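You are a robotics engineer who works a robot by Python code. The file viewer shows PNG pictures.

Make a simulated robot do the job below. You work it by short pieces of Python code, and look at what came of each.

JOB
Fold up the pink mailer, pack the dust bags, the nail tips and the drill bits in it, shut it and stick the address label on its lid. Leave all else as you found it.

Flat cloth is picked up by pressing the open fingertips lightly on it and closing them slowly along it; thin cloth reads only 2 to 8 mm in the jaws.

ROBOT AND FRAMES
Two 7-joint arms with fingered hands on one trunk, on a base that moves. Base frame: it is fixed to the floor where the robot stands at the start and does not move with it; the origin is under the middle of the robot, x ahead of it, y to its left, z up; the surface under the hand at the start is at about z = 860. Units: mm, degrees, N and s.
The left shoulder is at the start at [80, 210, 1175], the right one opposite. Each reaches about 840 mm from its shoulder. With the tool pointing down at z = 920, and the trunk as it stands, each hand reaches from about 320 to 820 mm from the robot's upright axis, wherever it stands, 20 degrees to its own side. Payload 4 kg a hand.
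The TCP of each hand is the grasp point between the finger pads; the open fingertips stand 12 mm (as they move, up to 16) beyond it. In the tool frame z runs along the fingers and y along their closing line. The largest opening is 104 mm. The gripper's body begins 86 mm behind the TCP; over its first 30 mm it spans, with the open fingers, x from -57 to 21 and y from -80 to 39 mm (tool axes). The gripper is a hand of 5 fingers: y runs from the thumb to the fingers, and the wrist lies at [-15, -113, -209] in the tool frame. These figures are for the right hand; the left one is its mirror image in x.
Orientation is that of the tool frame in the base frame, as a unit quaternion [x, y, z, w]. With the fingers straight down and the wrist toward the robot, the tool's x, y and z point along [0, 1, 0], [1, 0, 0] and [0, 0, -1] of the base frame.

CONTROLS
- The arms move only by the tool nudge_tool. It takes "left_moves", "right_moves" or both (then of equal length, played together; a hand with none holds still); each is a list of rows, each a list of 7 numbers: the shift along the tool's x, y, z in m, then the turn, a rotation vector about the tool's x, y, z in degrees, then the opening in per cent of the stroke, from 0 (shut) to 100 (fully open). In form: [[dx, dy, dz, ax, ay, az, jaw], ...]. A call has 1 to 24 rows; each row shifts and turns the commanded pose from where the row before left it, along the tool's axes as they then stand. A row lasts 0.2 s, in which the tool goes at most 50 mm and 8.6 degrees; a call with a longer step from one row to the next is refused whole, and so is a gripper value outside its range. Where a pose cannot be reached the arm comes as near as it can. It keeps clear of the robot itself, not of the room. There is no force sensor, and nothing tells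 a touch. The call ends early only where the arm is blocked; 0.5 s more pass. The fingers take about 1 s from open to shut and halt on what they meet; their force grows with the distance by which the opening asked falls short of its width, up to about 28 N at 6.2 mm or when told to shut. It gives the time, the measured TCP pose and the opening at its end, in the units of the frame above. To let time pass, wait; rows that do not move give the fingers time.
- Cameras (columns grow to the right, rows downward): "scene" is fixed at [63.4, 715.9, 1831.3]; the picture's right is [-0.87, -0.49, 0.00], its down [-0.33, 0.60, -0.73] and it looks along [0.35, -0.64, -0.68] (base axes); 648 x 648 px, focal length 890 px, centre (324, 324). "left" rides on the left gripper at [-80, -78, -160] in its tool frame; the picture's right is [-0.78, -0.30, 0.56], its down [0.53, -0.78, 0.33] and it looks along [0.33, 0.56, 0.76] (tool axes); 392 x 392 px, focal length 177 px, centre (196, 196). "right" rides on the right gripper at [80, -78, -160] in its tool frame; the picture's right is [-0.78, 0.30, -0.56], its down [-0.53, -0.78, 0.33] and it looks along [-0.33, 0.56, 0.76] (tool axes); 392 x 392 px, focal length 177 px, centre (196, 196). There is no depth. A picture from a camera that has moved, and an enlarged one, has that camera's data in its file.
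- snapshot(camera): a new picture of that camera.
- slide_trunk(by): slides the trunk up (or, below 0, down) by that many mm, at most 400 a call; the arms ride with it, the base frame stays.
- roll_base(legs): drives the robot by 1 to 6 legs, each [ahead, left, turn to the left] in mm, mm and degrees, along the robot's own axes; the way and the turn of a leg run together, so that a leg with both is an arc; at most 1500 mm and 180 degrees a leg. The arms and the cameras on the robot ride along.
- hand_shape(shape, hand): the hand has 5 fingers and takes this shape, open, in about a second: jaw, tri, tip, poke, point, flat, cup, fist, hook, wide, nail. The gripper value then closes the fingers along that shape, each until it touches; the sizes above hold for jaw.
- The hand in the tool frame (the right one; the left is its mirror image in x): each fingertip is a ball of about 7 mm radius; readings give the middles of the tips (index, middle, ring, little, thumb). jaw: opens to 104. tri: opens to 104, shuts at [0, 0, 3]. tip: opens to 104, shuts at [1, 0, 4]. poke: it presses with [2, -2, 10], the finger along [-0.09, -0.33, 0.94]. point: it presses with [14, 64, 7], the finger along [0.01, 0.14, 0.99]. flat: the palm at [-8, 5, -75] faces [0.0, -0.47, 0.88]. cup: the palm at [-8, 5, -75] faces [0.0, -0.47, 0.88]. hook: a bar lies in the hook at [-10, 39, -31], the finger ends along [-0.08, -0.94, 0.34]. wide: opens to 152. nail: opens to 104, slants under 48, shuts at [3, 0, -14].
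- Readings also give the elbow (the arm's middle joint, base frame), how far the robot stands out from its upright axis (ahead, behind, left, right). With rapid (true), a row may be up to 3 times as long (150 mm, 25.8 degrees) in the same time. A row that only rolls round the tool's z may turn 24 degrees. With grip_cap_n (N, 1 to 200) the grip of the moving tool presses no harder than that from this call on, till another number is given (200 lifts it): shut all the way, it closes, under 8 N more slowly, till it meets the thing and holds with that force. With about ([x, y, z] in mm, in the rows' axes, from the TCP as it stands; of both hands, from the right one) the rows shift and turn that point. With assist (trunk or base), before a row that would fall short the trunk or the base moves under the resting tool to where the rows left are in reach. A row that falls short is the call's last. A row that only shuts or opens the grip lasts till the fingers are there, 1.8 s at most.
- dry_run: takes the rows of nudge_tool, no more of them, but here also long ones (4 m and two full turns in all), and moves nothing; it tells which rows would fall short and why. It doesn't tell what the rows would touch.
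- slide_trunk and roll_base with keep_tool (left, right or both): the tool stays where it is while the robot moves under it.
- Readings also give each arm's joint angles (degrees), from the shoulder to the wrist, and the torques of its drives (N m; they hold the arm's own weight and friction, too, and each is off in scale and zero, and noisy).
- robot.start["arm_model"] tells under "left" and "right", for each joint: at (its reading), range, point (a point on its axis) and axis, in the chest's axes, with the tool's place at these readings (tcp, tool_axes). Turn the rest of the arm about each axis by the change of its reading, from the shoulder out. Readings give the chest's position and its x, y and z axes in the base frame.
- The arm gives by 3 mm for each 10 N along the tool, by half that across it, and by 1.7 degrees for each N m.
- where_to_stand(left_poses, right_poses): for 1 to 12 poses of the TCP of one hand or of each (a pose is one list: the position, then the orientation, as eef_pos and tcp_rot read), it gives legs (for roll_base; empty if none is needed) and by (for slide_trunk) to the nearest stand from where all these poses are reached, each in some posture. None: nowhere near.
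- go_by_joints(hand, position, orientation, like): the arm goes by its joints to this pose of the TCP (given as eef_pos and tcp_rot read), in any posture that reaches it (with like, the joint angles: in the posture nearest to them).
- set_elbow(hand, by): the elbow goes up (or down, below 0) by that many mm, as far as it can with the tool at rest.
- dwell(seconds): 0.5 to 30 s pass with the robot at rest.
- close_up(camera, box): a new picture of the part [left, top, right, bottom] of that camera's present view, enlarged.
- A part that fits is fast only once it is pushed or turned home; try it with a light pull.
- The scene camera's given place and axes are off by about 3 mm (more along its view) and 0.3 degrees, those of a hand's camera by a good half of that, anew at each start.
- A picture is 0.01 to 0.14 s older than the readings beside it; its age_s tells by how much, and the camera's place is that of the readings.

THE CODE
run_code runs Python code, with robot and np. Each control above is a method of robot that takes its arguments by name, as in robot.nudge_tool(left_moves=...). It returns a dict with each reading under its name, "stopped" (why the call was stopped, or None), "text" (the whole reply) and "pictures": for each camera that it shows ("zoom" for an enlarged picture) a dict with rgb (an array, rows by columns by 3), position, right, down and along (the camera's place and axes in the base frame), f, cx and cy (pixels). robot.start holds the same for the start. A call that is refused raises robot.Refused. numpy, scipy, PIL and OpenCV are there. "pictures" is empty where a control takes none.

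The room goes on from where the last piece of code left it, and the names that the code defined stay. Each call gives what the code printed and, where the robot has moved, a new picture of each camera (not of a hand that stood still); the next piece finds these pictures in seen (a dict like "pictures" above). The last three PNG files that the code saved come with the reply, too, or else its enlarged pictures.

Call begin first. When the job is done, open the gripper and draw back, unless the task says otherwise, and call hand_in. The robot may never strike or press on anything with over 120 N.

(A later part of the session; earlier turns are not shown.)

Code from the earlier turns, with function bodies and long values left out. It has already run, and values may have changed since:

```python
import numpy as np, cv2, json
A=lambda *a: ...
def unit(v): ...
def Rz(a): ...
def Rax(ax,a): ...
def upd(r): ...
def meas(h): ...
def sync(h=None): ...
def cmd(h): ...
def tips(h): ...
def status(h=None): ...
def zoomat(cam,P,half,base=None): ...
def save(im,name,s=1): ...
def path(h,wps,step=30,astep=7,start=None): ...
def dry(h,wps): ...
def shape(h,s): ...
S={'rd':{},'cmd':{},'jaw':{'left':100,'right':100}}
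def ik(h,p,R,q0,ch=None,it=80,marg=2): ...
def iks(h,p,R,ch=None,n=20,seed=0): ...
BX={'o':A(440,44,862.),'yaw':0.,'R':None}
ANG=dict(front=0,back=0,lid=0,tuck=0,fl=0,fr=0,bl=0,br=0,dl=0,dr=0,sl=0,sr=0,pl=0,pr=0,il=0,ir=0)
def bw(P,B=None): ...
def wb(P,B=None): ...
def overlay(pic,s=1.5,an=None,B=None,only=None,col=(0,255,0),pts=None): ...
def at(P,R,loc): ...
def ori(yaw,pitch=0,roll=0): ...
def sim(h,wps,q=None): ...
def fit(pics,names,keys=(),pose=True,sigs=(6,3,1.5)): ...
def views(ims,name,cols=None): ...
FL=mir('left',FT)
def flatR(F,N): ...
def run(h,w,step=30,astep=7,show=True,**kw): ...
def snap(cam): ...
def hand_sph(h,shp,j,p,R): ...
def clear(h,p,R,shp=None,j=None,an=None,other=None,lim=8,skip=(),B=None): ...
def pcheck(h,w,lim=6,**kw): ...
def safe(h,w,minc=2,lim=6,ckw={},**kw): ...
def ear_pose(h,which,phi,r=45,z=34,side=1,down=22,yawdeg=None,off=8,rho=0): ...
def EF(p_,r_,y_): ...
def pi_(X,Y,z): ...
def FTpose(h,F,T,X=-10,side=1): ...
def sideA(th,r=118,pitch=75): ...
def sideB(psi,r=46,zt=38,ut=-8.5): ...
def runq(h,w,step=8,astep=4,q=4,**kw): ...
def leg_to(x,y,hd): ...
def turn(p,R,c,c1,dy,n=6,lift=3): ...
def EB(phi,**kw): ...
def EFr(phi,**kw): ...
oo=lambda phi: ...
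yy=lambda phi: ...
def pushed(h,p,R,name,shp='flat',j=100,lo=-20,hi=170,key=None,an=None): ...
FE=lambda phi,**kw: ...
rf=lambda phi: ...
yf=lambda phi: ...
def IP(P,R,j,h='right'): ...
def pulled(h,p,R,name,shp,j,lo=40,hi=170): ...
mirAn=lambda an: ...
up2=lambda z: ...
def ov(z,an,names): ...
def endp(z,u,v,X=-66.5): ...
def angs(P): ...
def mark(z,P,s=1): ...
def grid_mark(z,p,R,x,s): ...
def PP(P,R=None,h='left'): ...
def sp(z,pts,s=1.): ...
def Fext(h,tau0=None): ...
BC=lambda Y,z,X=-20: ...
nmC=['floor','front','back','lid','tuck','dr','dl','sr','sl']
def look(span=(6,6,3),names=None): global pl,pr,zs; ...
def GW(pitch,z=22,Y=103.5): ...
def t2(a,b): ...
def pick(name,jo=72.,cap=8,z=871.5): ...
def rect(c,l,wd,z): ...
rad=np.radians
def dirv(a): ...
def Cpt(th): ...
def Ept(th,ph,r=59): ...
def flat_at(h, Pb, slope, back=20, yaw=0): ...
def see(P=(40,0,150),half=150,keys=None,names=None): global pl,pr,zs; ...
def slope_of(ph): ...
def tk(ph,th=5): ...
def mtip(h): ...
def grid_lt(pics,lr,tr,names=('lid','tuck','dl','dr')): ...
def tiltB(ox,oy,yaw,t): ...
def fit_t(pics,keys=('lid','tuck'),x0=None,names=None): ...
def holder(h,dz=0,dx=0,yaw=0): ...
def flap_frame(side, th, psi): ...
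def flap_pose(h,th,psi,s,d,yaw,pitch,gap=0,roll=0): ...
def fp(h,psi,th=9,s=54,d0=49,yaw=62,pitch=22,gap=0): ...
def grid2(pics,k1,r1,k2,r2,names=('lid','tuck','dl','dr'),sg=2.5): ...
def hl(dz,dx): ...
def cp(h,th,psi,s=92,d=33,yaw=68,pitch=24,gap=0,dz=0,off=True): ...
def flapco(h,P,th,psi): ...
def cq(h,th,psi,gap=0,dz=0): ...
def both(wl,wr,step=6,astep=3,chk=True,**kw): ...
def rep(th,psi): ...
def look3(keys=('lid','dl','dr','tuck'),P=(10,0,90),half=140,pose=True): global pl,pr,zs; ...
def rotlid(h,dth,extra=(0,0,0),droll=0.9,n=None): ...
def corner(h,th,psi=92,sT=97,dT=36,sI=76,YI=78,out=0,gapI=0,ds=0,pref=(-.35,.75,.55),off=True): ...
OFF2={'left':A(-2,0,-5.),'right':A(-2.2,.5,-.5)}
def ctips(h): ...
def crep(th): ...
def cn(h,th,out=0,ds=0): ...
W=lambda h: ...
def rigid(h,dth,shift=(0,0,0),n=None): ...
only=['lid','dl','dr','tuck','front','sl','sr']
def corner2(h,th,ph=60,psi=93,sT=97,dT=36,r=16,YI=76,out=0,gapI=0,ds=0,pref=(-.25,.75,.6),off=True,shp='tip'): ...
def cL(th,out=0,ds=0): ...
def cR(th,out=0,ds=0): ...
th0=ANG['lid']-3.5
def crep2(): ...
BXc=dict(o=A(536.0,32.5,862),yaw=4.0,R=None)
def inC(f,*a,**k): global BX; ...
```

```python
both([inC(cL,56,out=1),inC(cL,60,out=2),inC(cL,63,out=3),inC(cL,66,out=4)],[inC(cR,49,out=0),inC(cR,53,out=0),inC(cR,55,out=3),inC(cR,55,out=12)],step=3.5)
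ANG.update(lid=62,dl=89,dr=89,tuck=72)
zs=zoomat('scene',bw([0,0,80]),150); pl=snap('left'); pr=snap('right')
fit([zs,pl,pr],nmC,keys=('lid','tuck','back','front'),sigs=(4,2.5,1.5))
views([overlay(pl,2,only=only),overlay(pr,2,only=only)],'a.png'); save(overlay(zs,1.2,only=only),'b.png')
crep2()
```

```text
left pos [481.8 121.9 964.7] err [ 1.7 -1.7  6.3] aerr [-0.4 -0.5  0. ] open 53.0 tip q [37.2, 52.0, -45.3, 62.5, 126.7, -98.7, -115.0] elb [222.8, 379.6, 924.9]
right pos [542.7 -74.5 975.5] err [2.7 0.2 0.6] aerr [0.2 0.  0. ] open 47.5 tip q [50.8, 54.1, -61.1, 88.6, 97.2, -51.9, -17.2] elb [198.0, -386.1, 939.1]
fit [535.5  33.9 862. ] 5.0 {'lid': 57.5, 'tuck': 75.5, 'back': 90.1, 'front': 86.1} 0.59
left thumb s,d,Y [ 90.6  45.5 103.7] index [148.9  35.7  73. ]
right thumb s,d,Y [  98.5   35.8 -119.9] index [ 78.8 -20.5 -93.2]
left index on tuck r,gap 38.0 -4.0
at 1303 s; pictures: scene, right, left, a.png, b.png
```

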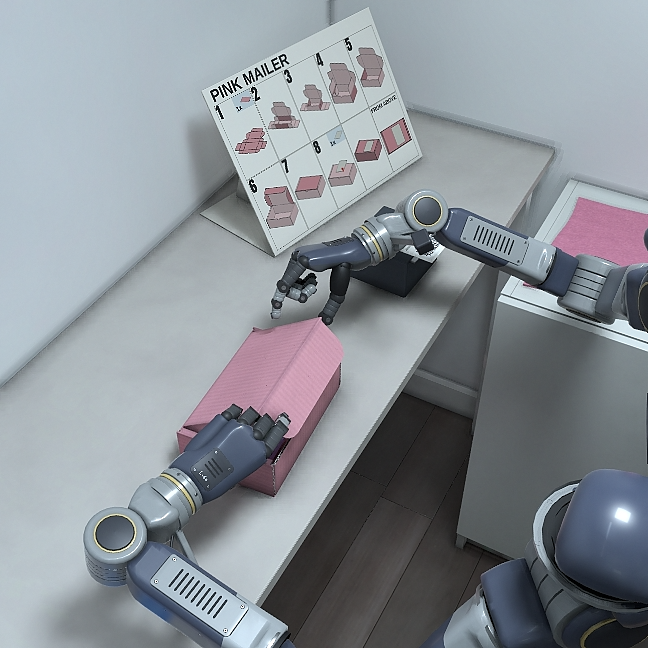

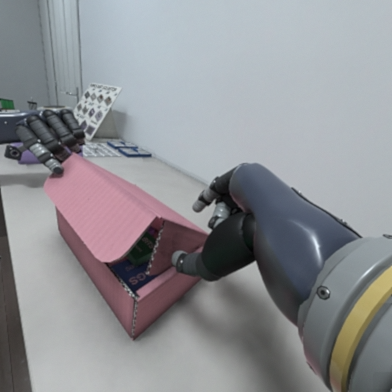

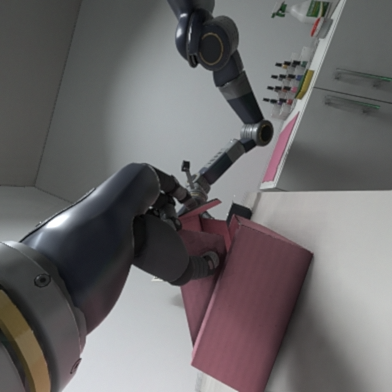

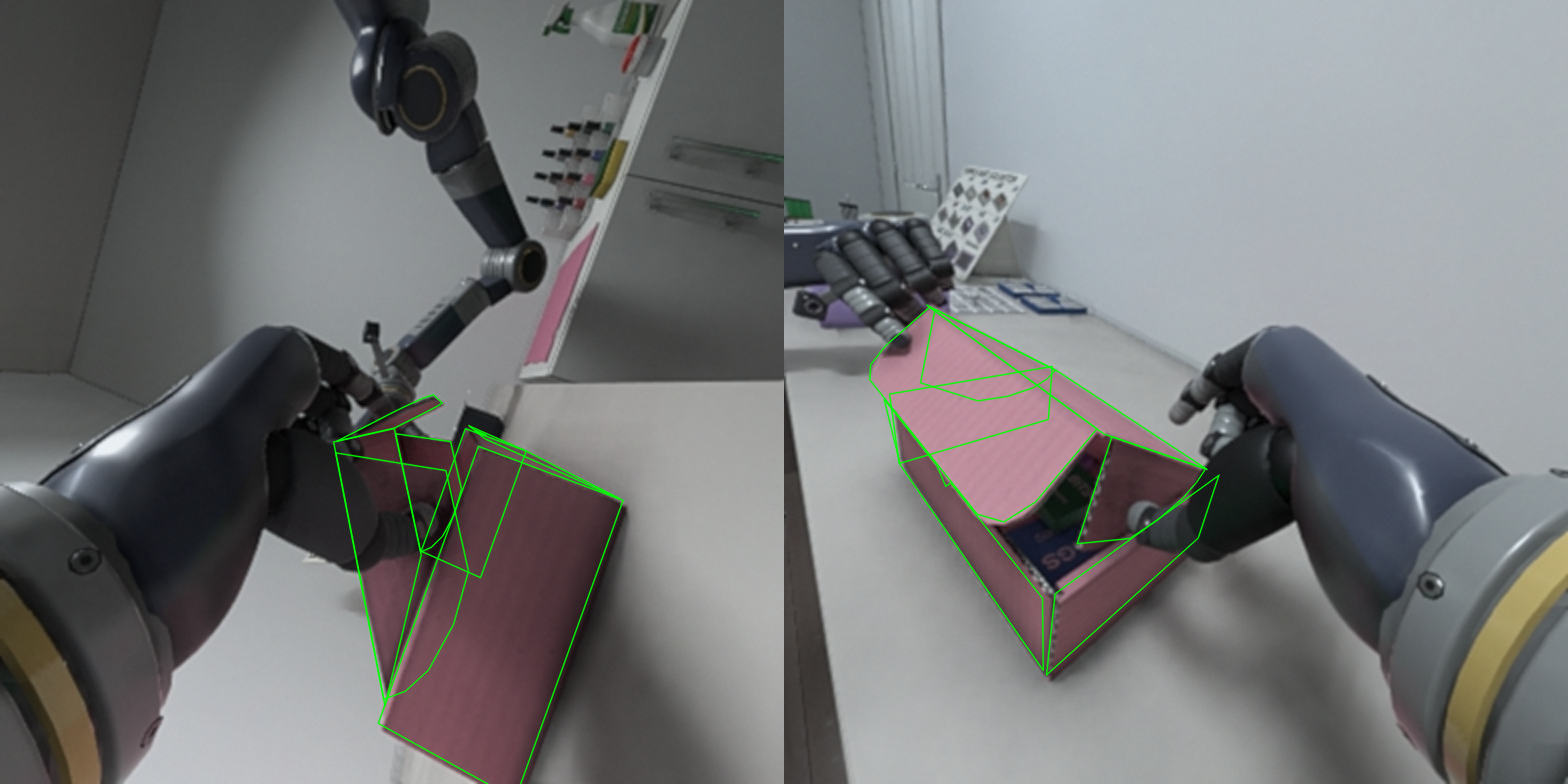

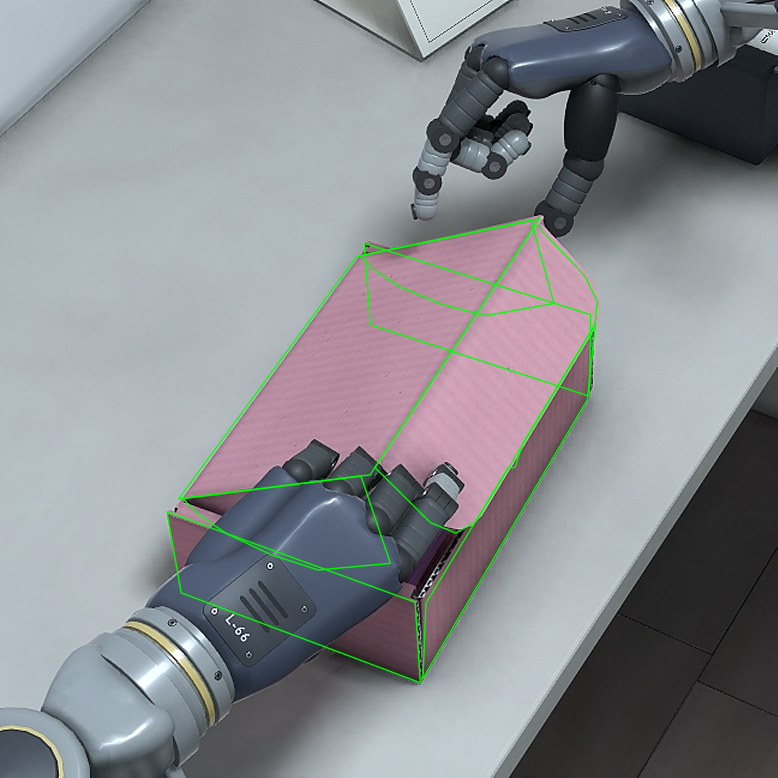

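```python
print(S['rd']['stands out'],S['rd']['robot x, y, heading'])
def hinge(): return A(70+65*np.cos(rad(ANG['back'])),0,65*np.sin(rad(ANG['back'])))
def tuckgrip(th,ph,Y=-10,r=33,D=57,gap=0,gapT=0,roll=15,off=True,H=None,h='right'):
    H=hinge() if H is None else H
    es,nin=dirv(th),dirv(th+90)
    sT=135+r*np.cos(rad(ph))+(8.5+gapT)*np.sin(rad(ph)); dT=r*np.sin(rad(ph))-(8.5+gapT)*np.cos(rad(ph))
    sI=sT-np.sqrt(D*D-(dT+8.5)**2)
    T=H+sT*es+dT*nin+A(0,Y,0); I=H+sI*es-8.5*nin+A(0,Y,0)
    y=unit(I-T); z0=A(y[2],0,-y[0]); z=Rax(y,roll)@z0; x=np.cross(y,z)
    R=Rz(BX['yaw'])@np.c_[x,y,z]
    p=bw((T+I)/2-gap*z0)-R@A(0,0,3.5)
    return p+(OFF3 if off else 0),R,float((D-14.2)/1.02)
OFF3=A(-2.5,1,0)
for th,ph in [(57,75),(57,62),(58,100),(64,100),(70,100)]:
    p,R,j=tuckgrip(th,ph,off=False); an={**ANG,'lid':th,'tuck':ph}
    print(th,ph,np.round(p),round(j),'wr',np.round(p+R@A(-15,-113,-209)),clear('right',p,R,shp='tri',j=j,lim=9,an=an))
def backB(gap=0,dz=0,Y=-10,roll=18,pitch=0,j=90):
    R=ori(-90+BX['yaw'],pitch,roll); return bw([71+7.5+gap,Y,26+dz])-R@A(0,0,3.5),R,j
for roll in (-18,18):
    p,R,j=backB(roll=roll); print(roll,np.round(p+R@A(15,-113,-209)),clear('left',p,R,shp='tip',j=j,lim=12))
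def backC(gap=0,dz=0,Y=-15,yaw=90,pitch=22,roll=-22):
    F=A(np.cos(rad(yaw))*np.cos(rad(pitch)),-np.sin(rad(yaw))*np.cos(rad(pitch)),-np.sin(rad(pitch)))
    N=Rax(F,roll)@A(-np.sin(rad(yaw)),-np.cos(rad(yaw)),0); Rb=Rz(BX['yaw']); R=flatR(Rb@F,Rb@N)
    return at(bw([71+7.5+gap,Y,48+dz]),R,FL),R,100
p,R,j=backC(gap=14); print('C',np.round(p+R@A(15,-113,-209)),clear('left',p,R,shp='flat',j=100,lim=14))
for dx in (0,40,80):
    for nm_,f in (('B+',lambda:backB(roll=18)),('B-',lambda:backB(roll=-18)),('C',backC)):
        p,R,j=f(); q=iks('left',p-A(dx,0,0),R); print(dx,nm_,len(q) if q is not None else None,np.round(q[0]) if q is not None and len(q) else '')
```

```text
[615.0, 270.0, 427.0, 479.0] [-22.4, 18.1, 0.6]
57 75 [491.  19. 993.] 42 wr [ 355.  -62. 1170.] lid:midtip-2 tuck:thtip+1
57 62 [489.  19. 997.] 42 wr [ 371.  -60. 1188.] lid:midtip-2 tuck:thtip+1
58 100 [498.  20. 982.] 42 wr [ 341.  -63. 1141.] lid:midtip-2 tuck:thtip+1
64 100 [493.  19. 971.] 42 wr [ 320.  -65. 1111.] lid:midtip-2 tuck:thtip+1
70 100 [489.  19. 959.] 42 wr [ 303.  -66. 1080.] front:thtip+9 lid:midtip-2 tuck:thtip+1
-18 [ 684.  150. 1085.] back:idxtip-2 lid:idx1+3
18 [ 554.  139. 1095.] back:th2-9 lid:th2-9 tuck:cam+0
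C [ 595.  294. 1019.] back:palm-13 lid:palm-11 bl:palm-9 dl:palm-8 sl:palm-12 pl:palm-11 il:palm-9
Traceback (most recent call last):
  File "code237", line 28, in <module>
    p,R,j=f(); q=iks('left',p-A(dx,0,0),R); print(dx,nm_,len(q) if q is not None else None,np.round(q[0]) if q is not None and len(q) else '')
                                                                                           ~~~~~~~~^^^^^^
ValueError: setting an array element with a sequence. The requested array has an inhomogeneous shape after 1 dimensions. The detected shape was (3,) + inhomogeneous part.
at 1303 s; pictures: none, as the robot has not moved
```

```python
q=iks('left',backB(roll=-18)[0]-A(80,0,0),backB(roll=-18)[1]); print(q[:2])
for roll in (-15,0,15,30):
  for pitch in (22,35):
   for Y in (-15,15):
    p,R,j=backC(gap=2,roll=roll,pitch=pitch,Y=Y); print('C',roll,pitch,Y,np.round(p+R@A(15,-113,-209)),clear('left',p,R,shp='flat',j=100,lim=8))
print(S['rd']['chest position'],S['rd']['trunk travel left (down, up)'])
```

```text
[(32.39163129635712, array([  9.8,  85.3, -87.2,  36.4, 125.3, -82.6, -56.2]), array([ 344.1,  301.2, 1094.8])), (30.13118894279772, array([   8.2,   93.9, -114. ,   36.5,  -26.7,   76.9,  117.1]), array([ 346.1,  291.5, 1148.8]))]
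C -15 22 -15 [ 583.  293. 1017.] back:ring1-8 lid:ring1-8 bl:palm-10 dl:palm-12 sl:palm-14 pl:palm-14 il:palm-11
C -15 22 15 [ 580.  323. 1017.] back:ring1-8 lid:ring1-8 bl:lit1-10 dl:ring1-5 sl:lit1-8 pl:ring1-4 il:lit1-7
C -15 35 -15 [ 585.  262. 1075.] back:ring2-6 lid:lit1-10 dl:palm+1 pl:palm+6 il:palm+6
C -15 35 15 [ 583.  292. 1075.] back:ring2-6 lid:lit1-5 bl:lit1-4 dl:lit1-8 sl:lit1-5 pl:lit1-10 il:lit1-9
C 0 22 -15 [ 583.  294. 1015.] back:palm-12 lid:palm-6 bl:palm-10 dl:palm-5 sl:palm-13 pl:palm-10 il:palm-8
C 0 22 15 [ 581.  324. 1015.] back:littip-8 lid:ring1-3 bl:lit1-7 dl:ring1-0 sl:lit1-7 pl:palm-1 il:lit1-2
C 0 35 -15 [ 586.  264. 1073.] back:littip-8 lid:lit1-7 dl:palm+2 sl:palm+7 pl:palm+3 il:palm+3
C 0 35 15 [ 583.  294. 1073.] back:littip-8 lid:lit1-4 bl:lit1-6 dl:lit1-2 sl:lit1-6 pl:lit1-4 il:lit1-3
C 15 22 -15 [ 585.  295. 1013.] back:palm-5 lid:idxtip-5 bl:palm-5 dl:palm-4 sl:palm-7 pl:palm-3 il:palm-3
C 15 22 15 [ 582.  325. 1013.] back:idxtip-2 lid:idxtip-5 bl:ring1+2 dl:ring1+4 sl:palm-1 pl:palm+2 il:ring1+5
C 15 35 -15 [ 587.  265. 1071.] back:idxtip-2 lid:idxtip-5 dl:palm+7 pl:palm+7 il:palm+7
C 15 35 15 [ 585.  295. 1071.] back:idxtip-2 lid:idxtip-5 bl:lit1+3 dl:lit1+7 sl:lit1+2 pl:lit1+6 il:lit1+6
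C 30 22 -15 [ 586.  296. 1011.] back:palm-1 lid:idxtip-8 bl:palm+1 dl:palm+0 sl:palm-3 pl:palm-0 il:palm+0
C 30 22 15 [ 584.  326. 1011.] back:idxtip-1 lid:idxtip-8 bl:ring1+6 dl:th1+1 sl:palm+3 pl:palm+6 il:palm+6
C 30 35 -15 [ 589.  267. 1069.] back:idxtip-1 lid:idxtip-7
C 30 35 15 [ 586.  297. 1069.] back:idxtip-1 lid:idxtip-7
[-21.7, 16.3, 1120.6] [-496.0, 344.0]
at 1303 s; pictures: none, as the robot has not moved
```

```python
for dx in (45,60,80):
    for pit in (0,):
        p,R,j=backB(roll=-20,Y=0); q=iks('left',p-A(dx,0,0),R); print('L',dx,[(round(m),np.round(a).tolist()) for m,a,e in q[:1]])
    for roll in (15,35):
        for th,ph in [(57,62),(70,100)]:
            p,R,j=tuckgrip(th,ph,roll=roll,Y=0); q=iks('right',p-A(dx,0,0),R); print('  R',dx,roll,th,[(round(m),np.round(a).tolist(),np.round(e+A(dx,0,0)).tolist()) for m,a,e in q[:1]])
    p,R=cmd('left'); q=ik('left',p-A(dx,0,0),R,A(S['rd']['left_joint angles'])); print('  Lnow',q)
```

```text
L 45 [(5, [-3.0, 86.0, -85.0, 7.0, 125.0, -94.0, -68.0])]
  R 45 15 57 [(20, [-85.0, 104.0, 84.0, 111.0, -71.0, -64.0, -35.0], [107.0, 100.0, 1193.0])]
  R 45 15 70 [(22, [20.0, 35.0, -65.0, 125.0, -6.0, -83.0, 52.0], [249.0, -265.0, 869.0])]
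  R 45 35 57 [(24, [-74.0, 100.0, 89.0, 116.0, -48.0, -81.0, -41.0], [163.0, 98.0, 1174.0])]
  R 45 35 70 [(22, [50.0, 51.0, -91.0, 125.0, 11.0, -51.0, 76.0], [237.0, -383.0, 933.0])]
  Lnow (array([  43.8,   45.3,  -47.2,   74. ,  124.7,  -98.2, -110.6]), np.float64(0.0509267575592142))
L 60 [(20, [4.0, 86.0, -86.0, 22.0, 126.0, -89.0, -62.0])]
  R 60 15 57 [(19, [-88.0, 104.0, 83.0, 113.0, -71.0, -65.0, -34.0], [107.0, 101.0, 1189.0])]
  R 60 15 70 [(20, [8.0, 24.0, -50.0, 127.0, -12.0, -83.0, 42.0], [222.0, -221.0, 841.0])]
  R 60 35 57 [(24, [-76.0, 100.0, 88.0, 119.0, -48.0, -82.0, -41.0], [165.0, 100.0, 1175.0])]
  R 60 35 70 [(19, [52.0, 46.0, -91.0, 128.0, 10.0, -53.0, 72.0], [237.0, -374.0, 915.0])]
  Lnow (array([  46.1,   43.1,  -47.9,   78. ,  124.1,  -98.3, -109.1]), np.float64(0.1531493385589224))
L 80 [(31, [8.0, 93.0, -113.0, 34.0, -27.0, 80.0, 117.0])]
  R 80 15 57 [(15, [-92.0, 104.0, 82.0, 117.0, -71.0, -64.0, -34.0], [106.0, 100.0, 1189.0])]
  R 80 15 70 [(17, [24.0, 96.0, -105.0, 130.0, 17.0, -83.0, 118.0], [403.0, -327.0, 1158.0])]
  R 80 35 57 [(23, [-80.0, 101.0, 88.0, 123.0, -49.0, -82.0, -42.0], [167.0, 102.0, 1176.0])]
  R 80 35 70 [(16, [54.0, 43.0, -94.0, 131.0, 7.0, -56.0, 71.0], [242.0, -369.0, 902.0])]
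  Lnow (array([  49.2,   40.1,  -48.7,   83. ,  123.4,  -98.6, -107.1]), np.float64(0.3785630187392776))
at 1303 s; pictures: none, as the robot has not moved
```

```python
p,R=cmd('right')
safe('right',[(p+A(0,-25,8),R),(p+A(-10,-50,50),R),(p+A(-30,-50,90),R)],step=12,minc=0)
shape('right','tri')
pg,Rg,jg=tuckgrip(57.5,75,Y=-5,roll=30,gap=70)
safe('right',[(pg+A(-10,-60,10),Rg,jg)],step=20)
print(leg_to(43,18,0.6))
upd(robot.roll_base(legs=[leg_to(43,18,0.6)],keep_tool='both')); 
status(); print(S['rd']['robot x, y, heading'],S['rd']['stopped'])
sync()
zs=zoomat('scene',bw([0,0,80]),150); pl=snap('left'); pr=snap('right')
fit([zs,pl,pr],nmC,keys=('lid','tuck','back','front'),sigs=(4,2.5,1.5))
views([overlay(pl,2,only=only),overlay(pr,2,only=only)],'a.png'); save(overlay(zs,1.2,only=only),'b.png')
```

```text
right pos [ 512.7 -124.3 1065.4] err [2.7 0.4 0.5] aerr [ 0.2  0.  -0.1] open 47.5 tip q [57.3, 64.7, -54.6, 92.9, 104.7, -60.4, -8.9] elb [187.8, -423.9, 979.2]
right pos [ 468.7  -38.  1070.4] err [ 2.9 -1.1  0.1] aerr [0.1 0.1 0.1] open 46.7 tri q [48.8, 89.0, -65.0, 113.1, 71.3, -66.1, 69.4] elb [242.9, -430.1, 1108.9]
[65.39536689809287, -0.7848491981390275, 0.0]
left pos [480.  121.5 964. ] err [-0.1 -2.1  5.6] aerr [-0.5 -0.4 -0. ] open 53.6 tip q [46.3, 41.8, -46.1, 80.5, 123.6, -98.7, -107.3] elb [239.6, 375.3, 886.8]
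right pos [ 468.   -38.4 1071.9] err [ 2.2 -1.5  1.6] aerr [0.1 0.1 0. ] open 43.6 tri q [53.5, 90.8, -60.6, 125.4, 73.7, -70.8, 77.8] elb [287.5, -443.5, 1111.6]
[36.4, 16.3, 0.4] None
fit [540.   33.9 862. ] 4.6 {'lid': 56.0, 'tuck': 71.6, 'back': 92.2, 'front': 80.9} 0.56
at 1311 s; pictures: scene, right, a.png, b.png
```

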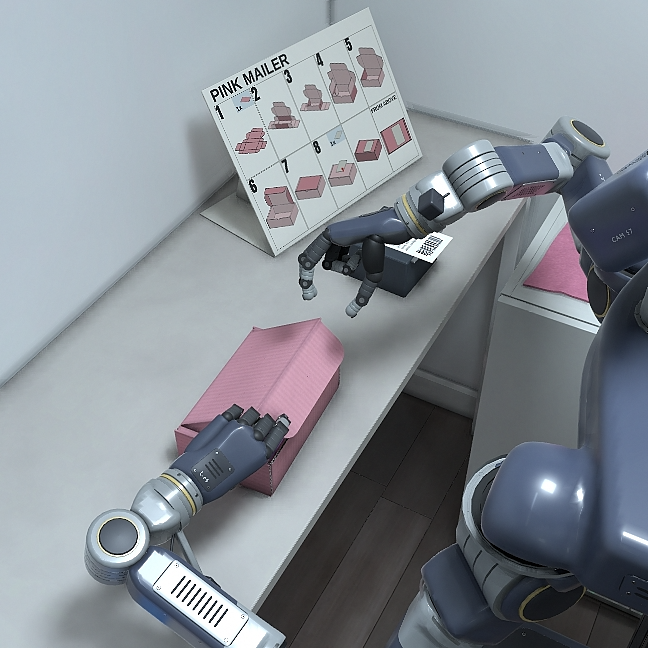

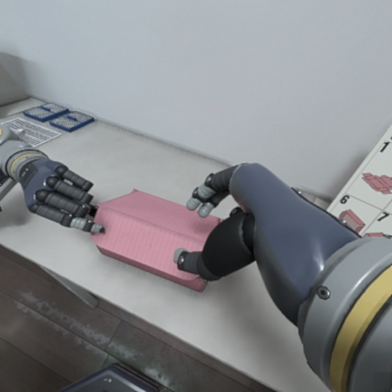

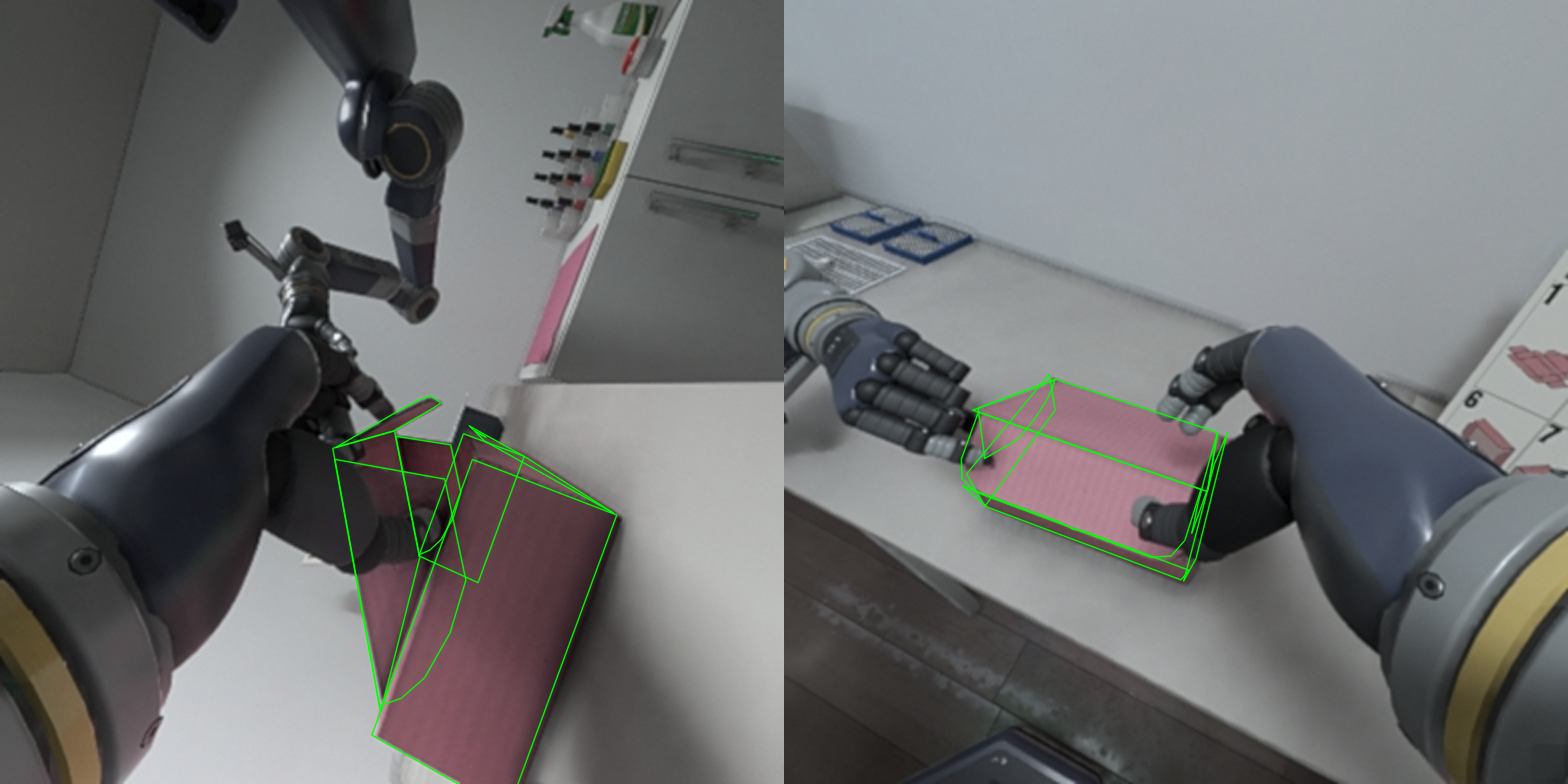

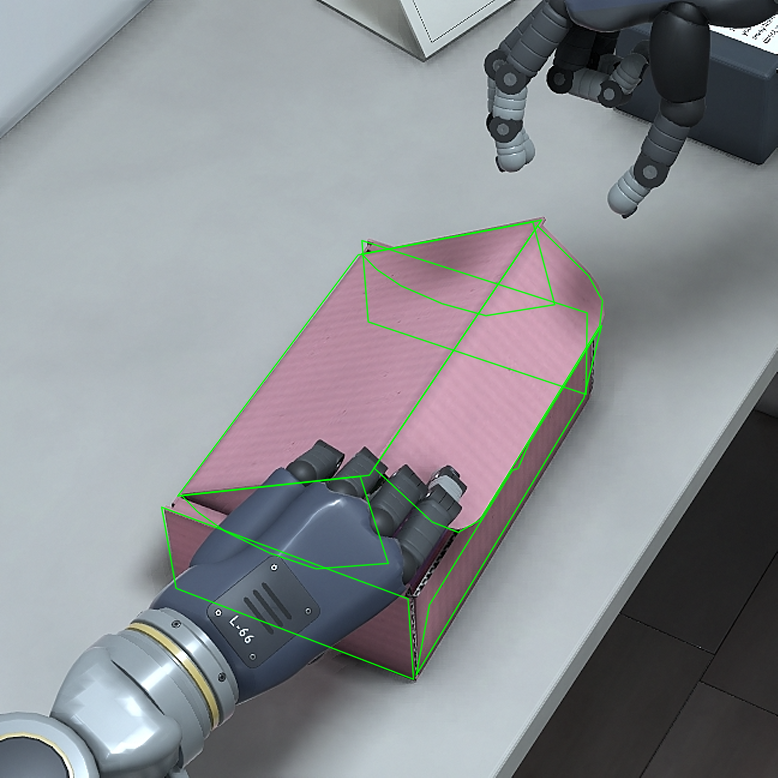

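```python
ANG.update(front=87,back=90); BX['o'][0]=537
fit([zs,pl,pr],nmC,keys=('lid','tuck'),sigs=(4,2.5,1.5))
b0=dict(BX); a0=dict(ANG)
fit([zs],nmC,keys=('lid','tuck'),sigs=(2.5,1.5))
print(b0,a0['lid'],a0['tuck'])
BX.update(b0); ANG.update(a0)
th=ANG['lid']; ph=ANG['tuck']
print(dry('right',[tuckgrip(th,ph,Y=-5,roll=30,gap=15)[:2],tuckgrip(th,100,Y=-5,roll=30)[:2],tuckgrip(70,100,Y=-5,roll=30)[:2]])[:80])
safe('right',[tuckgrip(th,ph,Y=-5,roll=30,gap=35),tuckgrip(th,ph,Y=-5,roll=30,gap=10)],step=12,minc=0)
def trep():
    H=hinge(); th=ANG['lid']+ANG['back']-90; t=tips('right'); es,nin=dirv(th),dirv(th+90); C=H+135*es; et,nt=dirv(th+ANG['tuck']),dirv(th+ANG['tuck']+90)
    T=wb(t[4]); print('thumb',T,'r,gap',round((T-C)@et,1),round(-(T-C)@nt-8.5,1))
    for i in (0,1): I=wb(t[i]); print('finger',I,'s,gap',round((I-H)@es,1),round(-(I-H)@nin-8.5,1))
trep()
zs=zoomat('scene',bw([0,0,80]),150); pl=snap('left'); pr=snap('right')
views([overlay(pl,2,only=only),overlay(pr,2,only=only)],'a.png'); save(overlay(zs,1.2,only=only),'b.png')
```

```text
fit [536.5  34.5 862. ] 3.5 {'lid': 57.8, 'tuck': 72.2} 0.55
fit [536.6  34.4 862. ] 3.5 {'lid': 57.6, 'tuck': 70.1} 0.52
{'o': array([536.5,  34.5, 862. ]), 'yaw': np.float64(3.4512890413939434), 'R': None} 57.83283262248083 72.21444004528212
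every row is in reach
right fingertips at the last pose, as now bent (base frame
pcheck right lid:midtip+2@5
right pos [ 485.2   23.4 1001.1] err [-0.5 -2.5 -0.3] aerr [-0.3  0.1  0.3] open 43.6 tri q [39.2, 87.1, -77.9, 123.0, 51.6, -67.9, 92.8] elb [342.7, -398.4, 1096.9]
thumb [-79.3  -7.2 132.5] r,gap 29.7 10.7
finger [-23.    0.7 143.1] s,gap 120.3 8.1
finger [-21.8 -14.  136.2] s,gap 115.6 2.9
at 1313 s; pictures: scene, right, a.png, b.png
```

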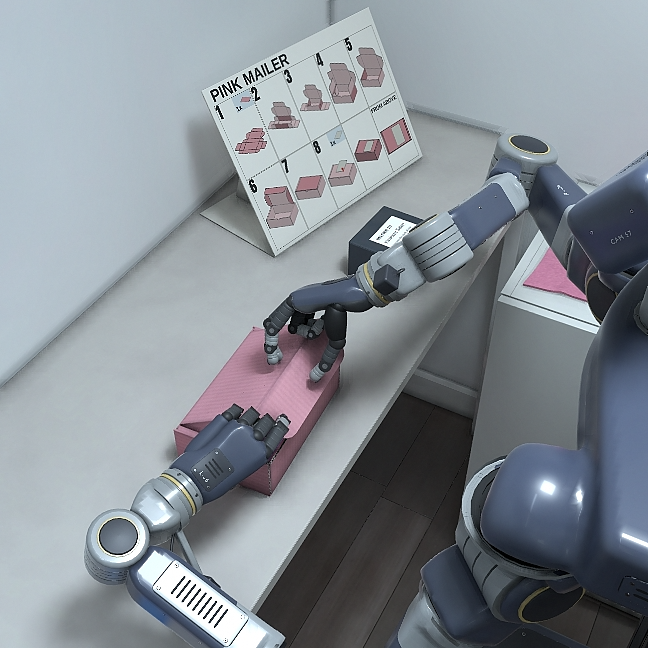

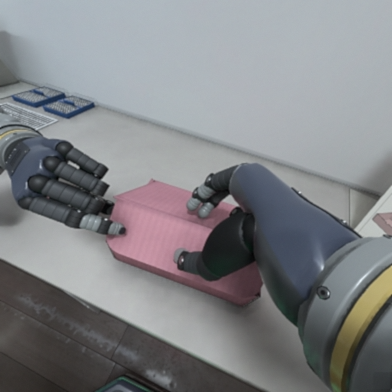

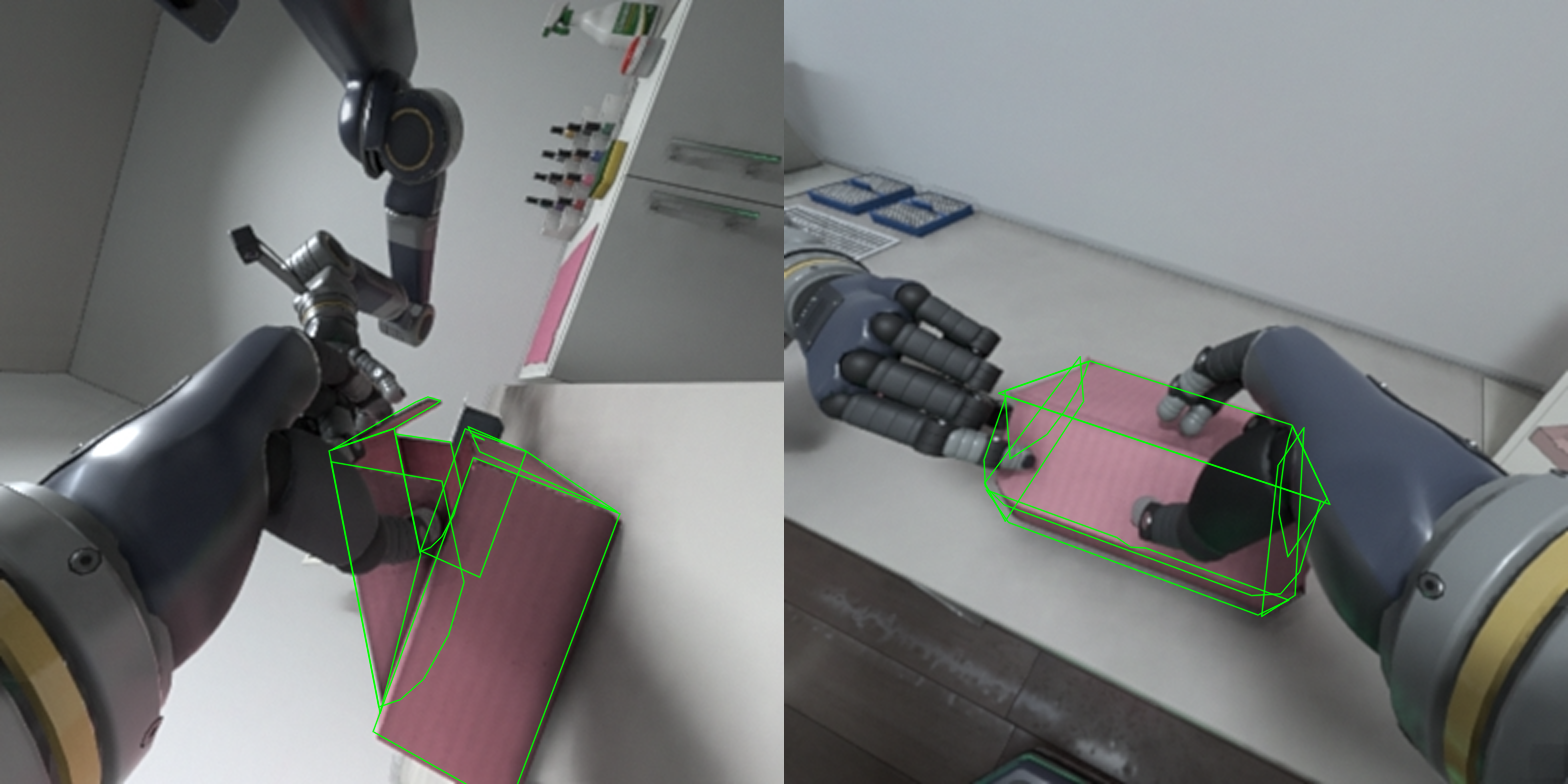

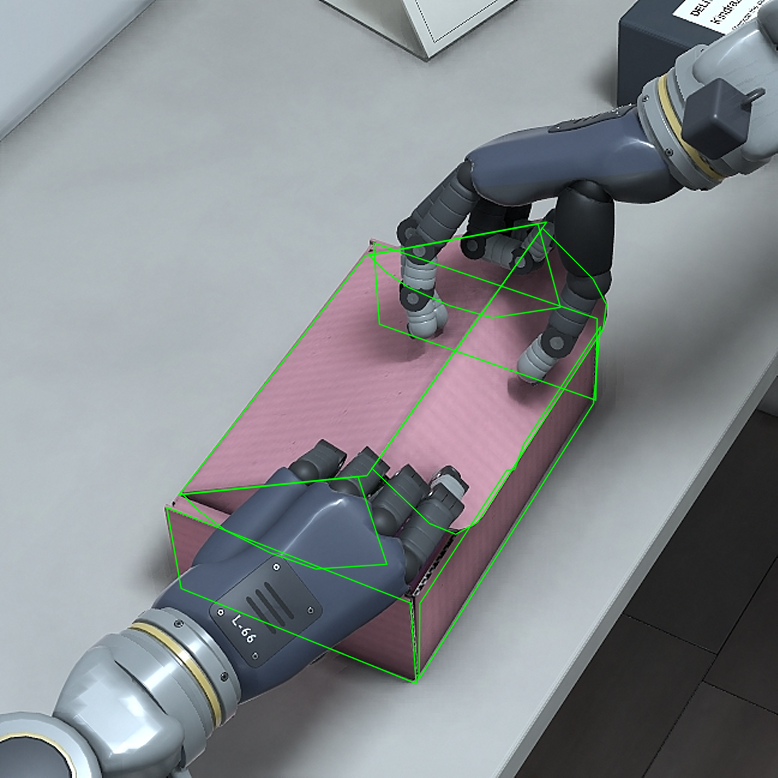

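```python
def tuckgrip(th,ph,Y=-3,r=33,D=57,gap=0,gapT=0,gapI=5,roll=30,off=True,H=None):
    H=hinge() if H is None else H
    es,nin=dirv(th),dirv(th+90)
    sT=135+r*np.cos(rad(ph))+(8.5+gapT)*np.sin(rad(ph)); dT=r*np.sin(rad(ph))-(8.5+gapT)*np.cos(rad(ph))
    sI=sT-np.sqrt(D*D-(dT+8.5+gapI)**2)
    T=H+sT*es+dT*nin+A(0,Y,0); I=H+sI*es-(8.5+gapI)*nin+A(0,Y,0)
    y=unit(I-T); z0=A(y[2],0,-y[0]); z=Rax(y,roll)@z0; x=np.cross(y,z)
    R=Rz(BX['yaw'])@np.c_[x,y,z]
    p=bw((T+I)/2-gap*z0)-R@A(0,0,3.5)
    return p+(OFF3 if off else 0),R,float((D-14.2)/1.02)
OFF3=A(0,2,0); BX['yaw']=4.4
run('right',[tuckgrip(58,66)],step=4); trep()
p,R=cmd('left'); eY=Rz(BX['yaw'])@A(0,1,0)
run('left',[(p+4*eY+A(-5,0,6),R),(p+15*eY+A(-8,0,12),R),(p+55*eY+A(-8,0,25),R)],step=5)
run('left',[(p+65*eY+A(-8,0,70),R)],step=15)
ANG['tuck']=65
zs=zoomat('scene',bw([0,0,80]),150); pl=snap('left'); pr=snap('right')
fit([zs,pl,pr],nmC,keys=('lid','tuck'),sigs=(4,2.5,1.5)); trep()
views([overlay(pl,2,only=only),overlay(pr,2,only=only)],'a.png'); save(overlay(zs,1.2,only=only),'b.png')
```

```text
right pos [486.8  27.6 996.2] err [-0.8 -0.4 -0.2] aerr [-0.4 -0.1  0. ] open 43.6 tri q [39.3, 85.0, -80.7, 124.8, 44.1, -66.5, 93.9] elb [343.2, -394.3, 1086.9]
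thumb [-77.   -2.1 125.6] r,gap 32.3 3.9
finger [-21.5   5.5 140.3] s,gap 117.5 6.5
finger [-19.9  -9.2 133.5] s,gap 112.6 1.6
left pos [470.  174.7 988.9] err [ 2.2 -1.6 -0.1] aerr [ 0.  -0.1  0.2] open 53.9 tip q [51.5, 45.3, -43.3, 79.7, 128.1, -105.1, -103.7] elb [234.1, 394.2, 896.5]
left pos [ 467.8  186.8 1033.7] err [ 0.8  0.5 -0.3] aerr [ 0.1 -0.   0. ] open 53.9 tip q [50.9, 50.2, -39.7, 80.7, 132.0, -104.7, -97.4] elb [245.7, 408.1, 915.1]
fit [538.5  34.1 862. ] 3.9 {'lid': 57.8, 'tuck': 63.2} 0.53
thumb [-80.5  -2.6 125.2] r,gap 37.1 0.1
finger [-23.2   5.9 140.4] s,gap 119.0 5.7
finger [-21.5  -8.8 133.6] s,gap 114.0 0.8
at 1319 s; pictures: scene, right, left, a.png, b.png
```

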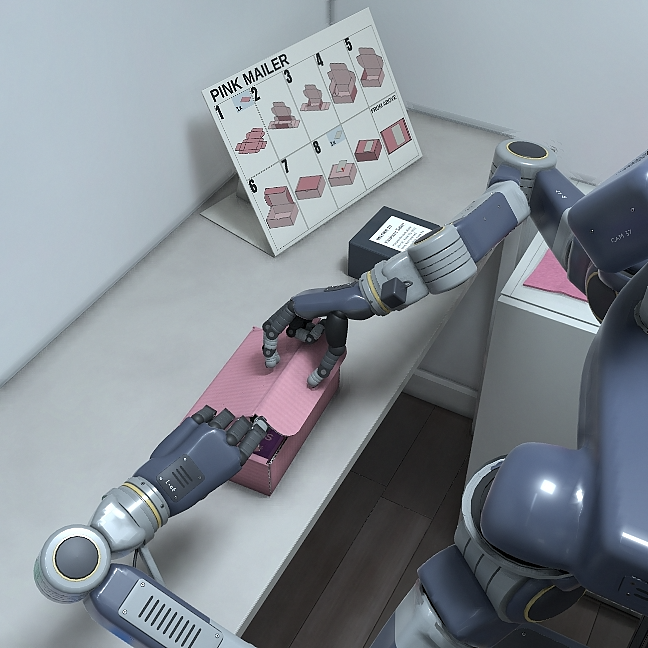

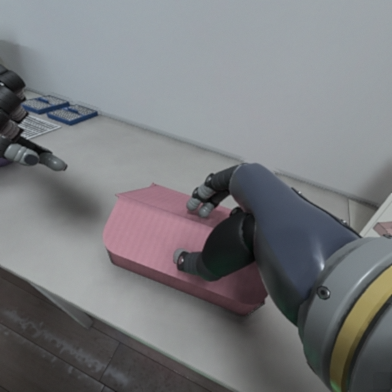

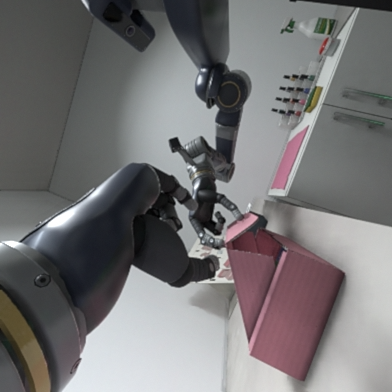

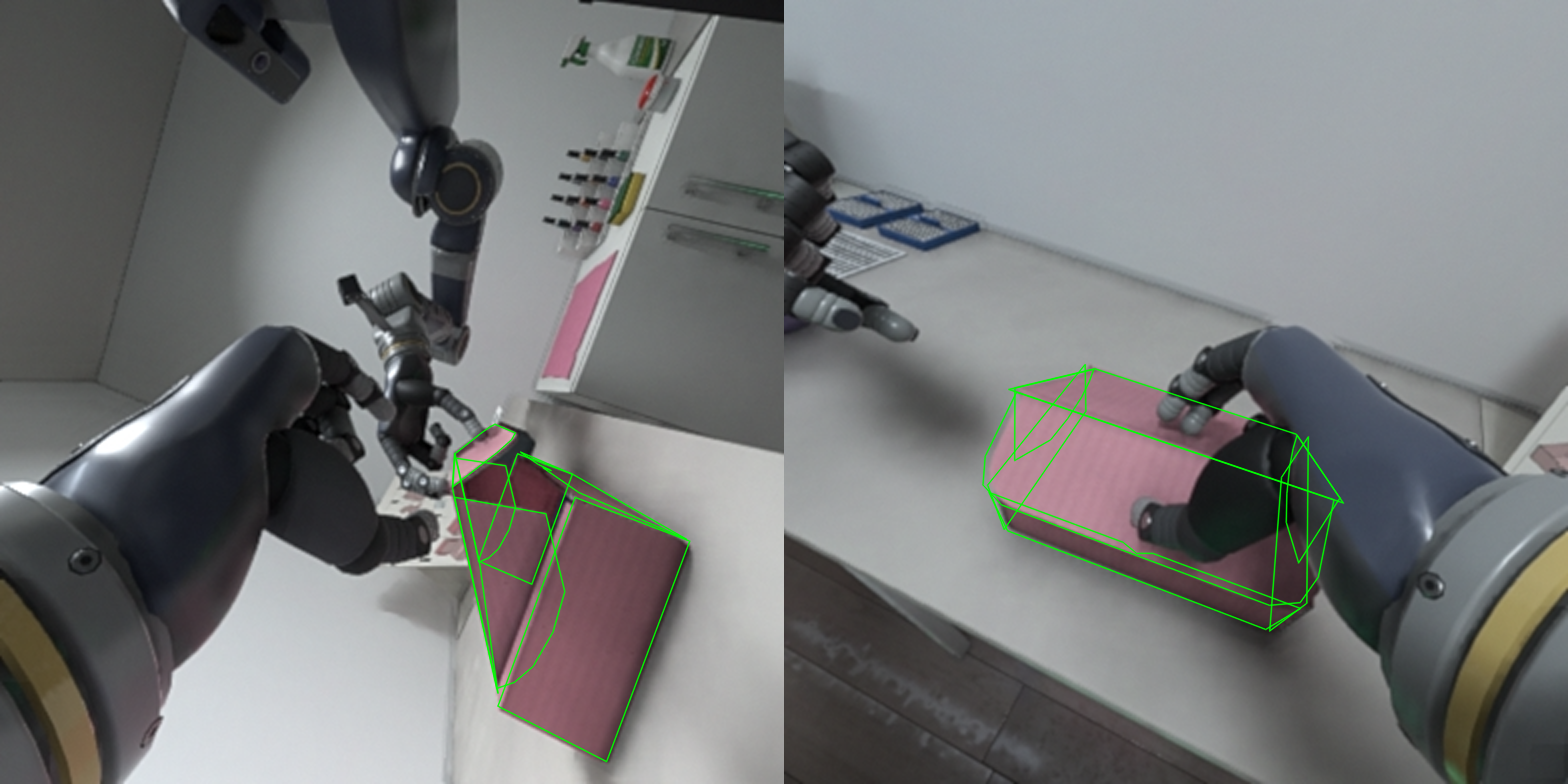

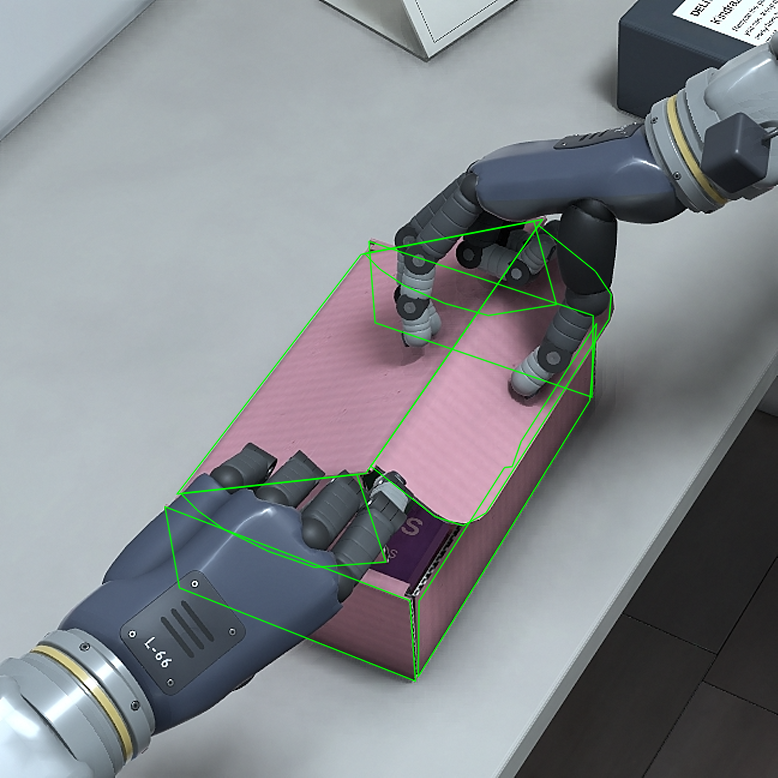

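```python
BX['o'][0]=537.5; BX['yaw']=4.3
pb,Rb_,jb=backB(gap=9,roll=-20,Y=0)
def hh(w,h='left',shp='tip'):
    o='right' if h=='left' else 'left'
    C2,r2,_=hand_sph(o,S['rd'][o+'_shape'],S['jaw'][o],*meas(o)); m=999
    for p,R,j in path(h,w,20,8):
        C,r,_=hand_sph(h,shp,j,p,R); m=min(m,(np.linalg.norm(C[:,None]-C2[None],axis=2)-r[:,None]-r2[None]).min())
    return round(m)
w=[(A(540,250,1050),ori(-80,35,-10),90),(bw([105,150,110]),Rb_,90),(pb+A(22,20,70),Rb_,90),(pb+A(10,0,30),Rb_,90),(pb,Rb_,90)]
print('hands',hh(w),pcheck('left',w,lim=12)); print(dry('left',[x[:2] for x in w])[:300])
print(sim('left',[x[:2] for x in w]))
```

```text
pcheck left back:idxtip+7@25
hands 97 7
left hand would fall short: row 3 (row 3: joint 4 at its end (1 is at the shoulder); short by 43.0 mm and 0.0 degrees; another posture of the arm reaches the last pose; with assist the robot looks for a place from which the rows are in reach)
left fingertips at the last pose, as now bent (base frame
sim left [  0.  83. -67.  16. 107. -94. -64.] worst 6.9 elbow [ 416.  250. 1076.] wrist [ 703.  160. 1083.]
[  0.4  83.4 -67.3  15.9 107.5 -93.9 -63.7]
at 1319 s; pictures: scene
```

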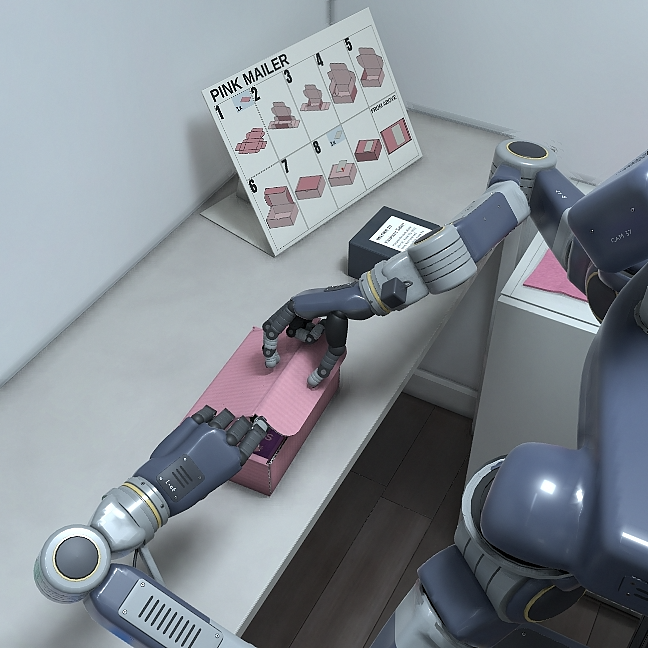

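```python
pb,Rb_,jb=backB(gap=8,roll=-17,Y=5)
eY=Rz(BX['yaw'])@A(0,1,0); eX=Rz(BX['yaw'])@A(1,0,0)
w=[(A(530,260,1030),ori(-80,35,-10),90),(pb+200*eY-25*eX+A(0,0,45),Rb_,90),(pb+175*eY+2*eX+A(0,0,8),Rb_,90),(pb+2*eX+80*eY,Rb_,90),(pb,Rb_,90)]
print('hands',hh(w),pcheck('left',w,lim=12)); print(dry('left',[x[:2] for x in w])[:300])
print(sim('left',[x[:2] for x in w]))
p,R,j=backB(gap=0,roll=-17,Y=5); print(clear('left',p,R,shp='tip',j=j,lim=12,an={**ANG,'back':86.5,'lid':61}))
```

```text
pcheck left back:idxtip+6@25 bl:idxtip+8@16 sl:idxtip+8@16 lid:idx1+10@25
hands 91 6
every row is in reach
left fingertips at the last pose, as now bent (base frame): [[626.0, 12.0, 886.0], [647.0, 51.0, 933.0], [664.0, 56.0, 936.0], [677.0, 57.0, 939.0], [621.0, 80.0, 888.0]]
sim left [  5.  82. -66.  25. 105. -91. -61.] worst 0.1 elbow [ 412.  273. 1067.] wrist [ 691.  165. 1087.]
[  4.9  81.6 -66.3  25.4 105.1 -91.1 -60.9]
back:idxtip-3 lid:idx1-1
at 1319 s; pictures: scene
```

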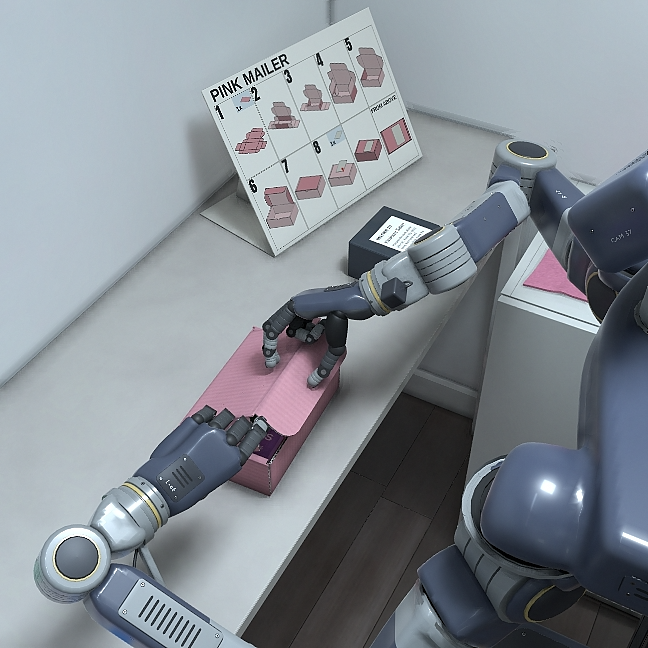

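```python
pb,Rb_,jb=backB(gap=8,roll=-19,Y=5)
w=[(A(530,260,1030),ori(-80,35,-10),90),(pb+200*eY-25*eX+A(0,0,45),Rb_,90),(pb+175*eY+2*eX+A(0,0,8),Rb_,90),(pb+2*eX+80*eY,Rb_,90),(pb,Rb_,90)]
safe('left',w,step=18,astep=6)
print([np.round(wb(t),1) for t in tips('left')])
zs=zoomat('scene',bw([0,0,70]),150); pl=snap('left'); pr=snap('right')
only=['lid','dl','dr','tuck','front','sl','sr','back']
fit([zs,pl,pr],nmC,keys=('lid','tuck','back'),sigs=(4,2.5,1.5)); trep()
print([np.round(wb(t),1) for t in tips('left')])
views([overlay(pl,2,only=only),overlay(pr,2,only=only)],'a.png'); save(overlay(zs,1.2,only=only),'b.png')
```

```text
left pos [624.3  44.5 889.8] err [-0.2 -1.2 -1.5] aerr [0.1 0.1 0.3] open 93.0 tip q [4.1, 81.8, -66.3, 23.3, 105.9, -92.5, -60.8] elb [413.6, 267.5, 1067.2]
[array([ 86.5, -50.1,  23.7]), array([111. ,   7.9,  69.9]), array([128.6,  11.2,  71.5]), array([141.3,  12.4,  74.7]), array([86.6, 58.5, 25.1])]
fit [538.9  34.  862. ] 3.2 {'lid': 55.9, 'tuck': 62.8, 'back': 91.7} 0.42
thumb [-81.7  -2.6 125.2] r,gap 37.2 -1.0
finger [-24.5   4.1 139.2] s,gap 118.0 4.4
finger [-22.7 -10.5 132.4] s,gap 112.8 -0.3
[array([ 86. , -48.3,  23.7]), array([109.4,  10.2,  69.9]), array([126.9,  13.9,  71.5]), array([139.7,  15.3,  74.7]), array([84.1, 60.3, 25.1])]
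at 1326 s; pictures: scene, left, a.png, b.png
```

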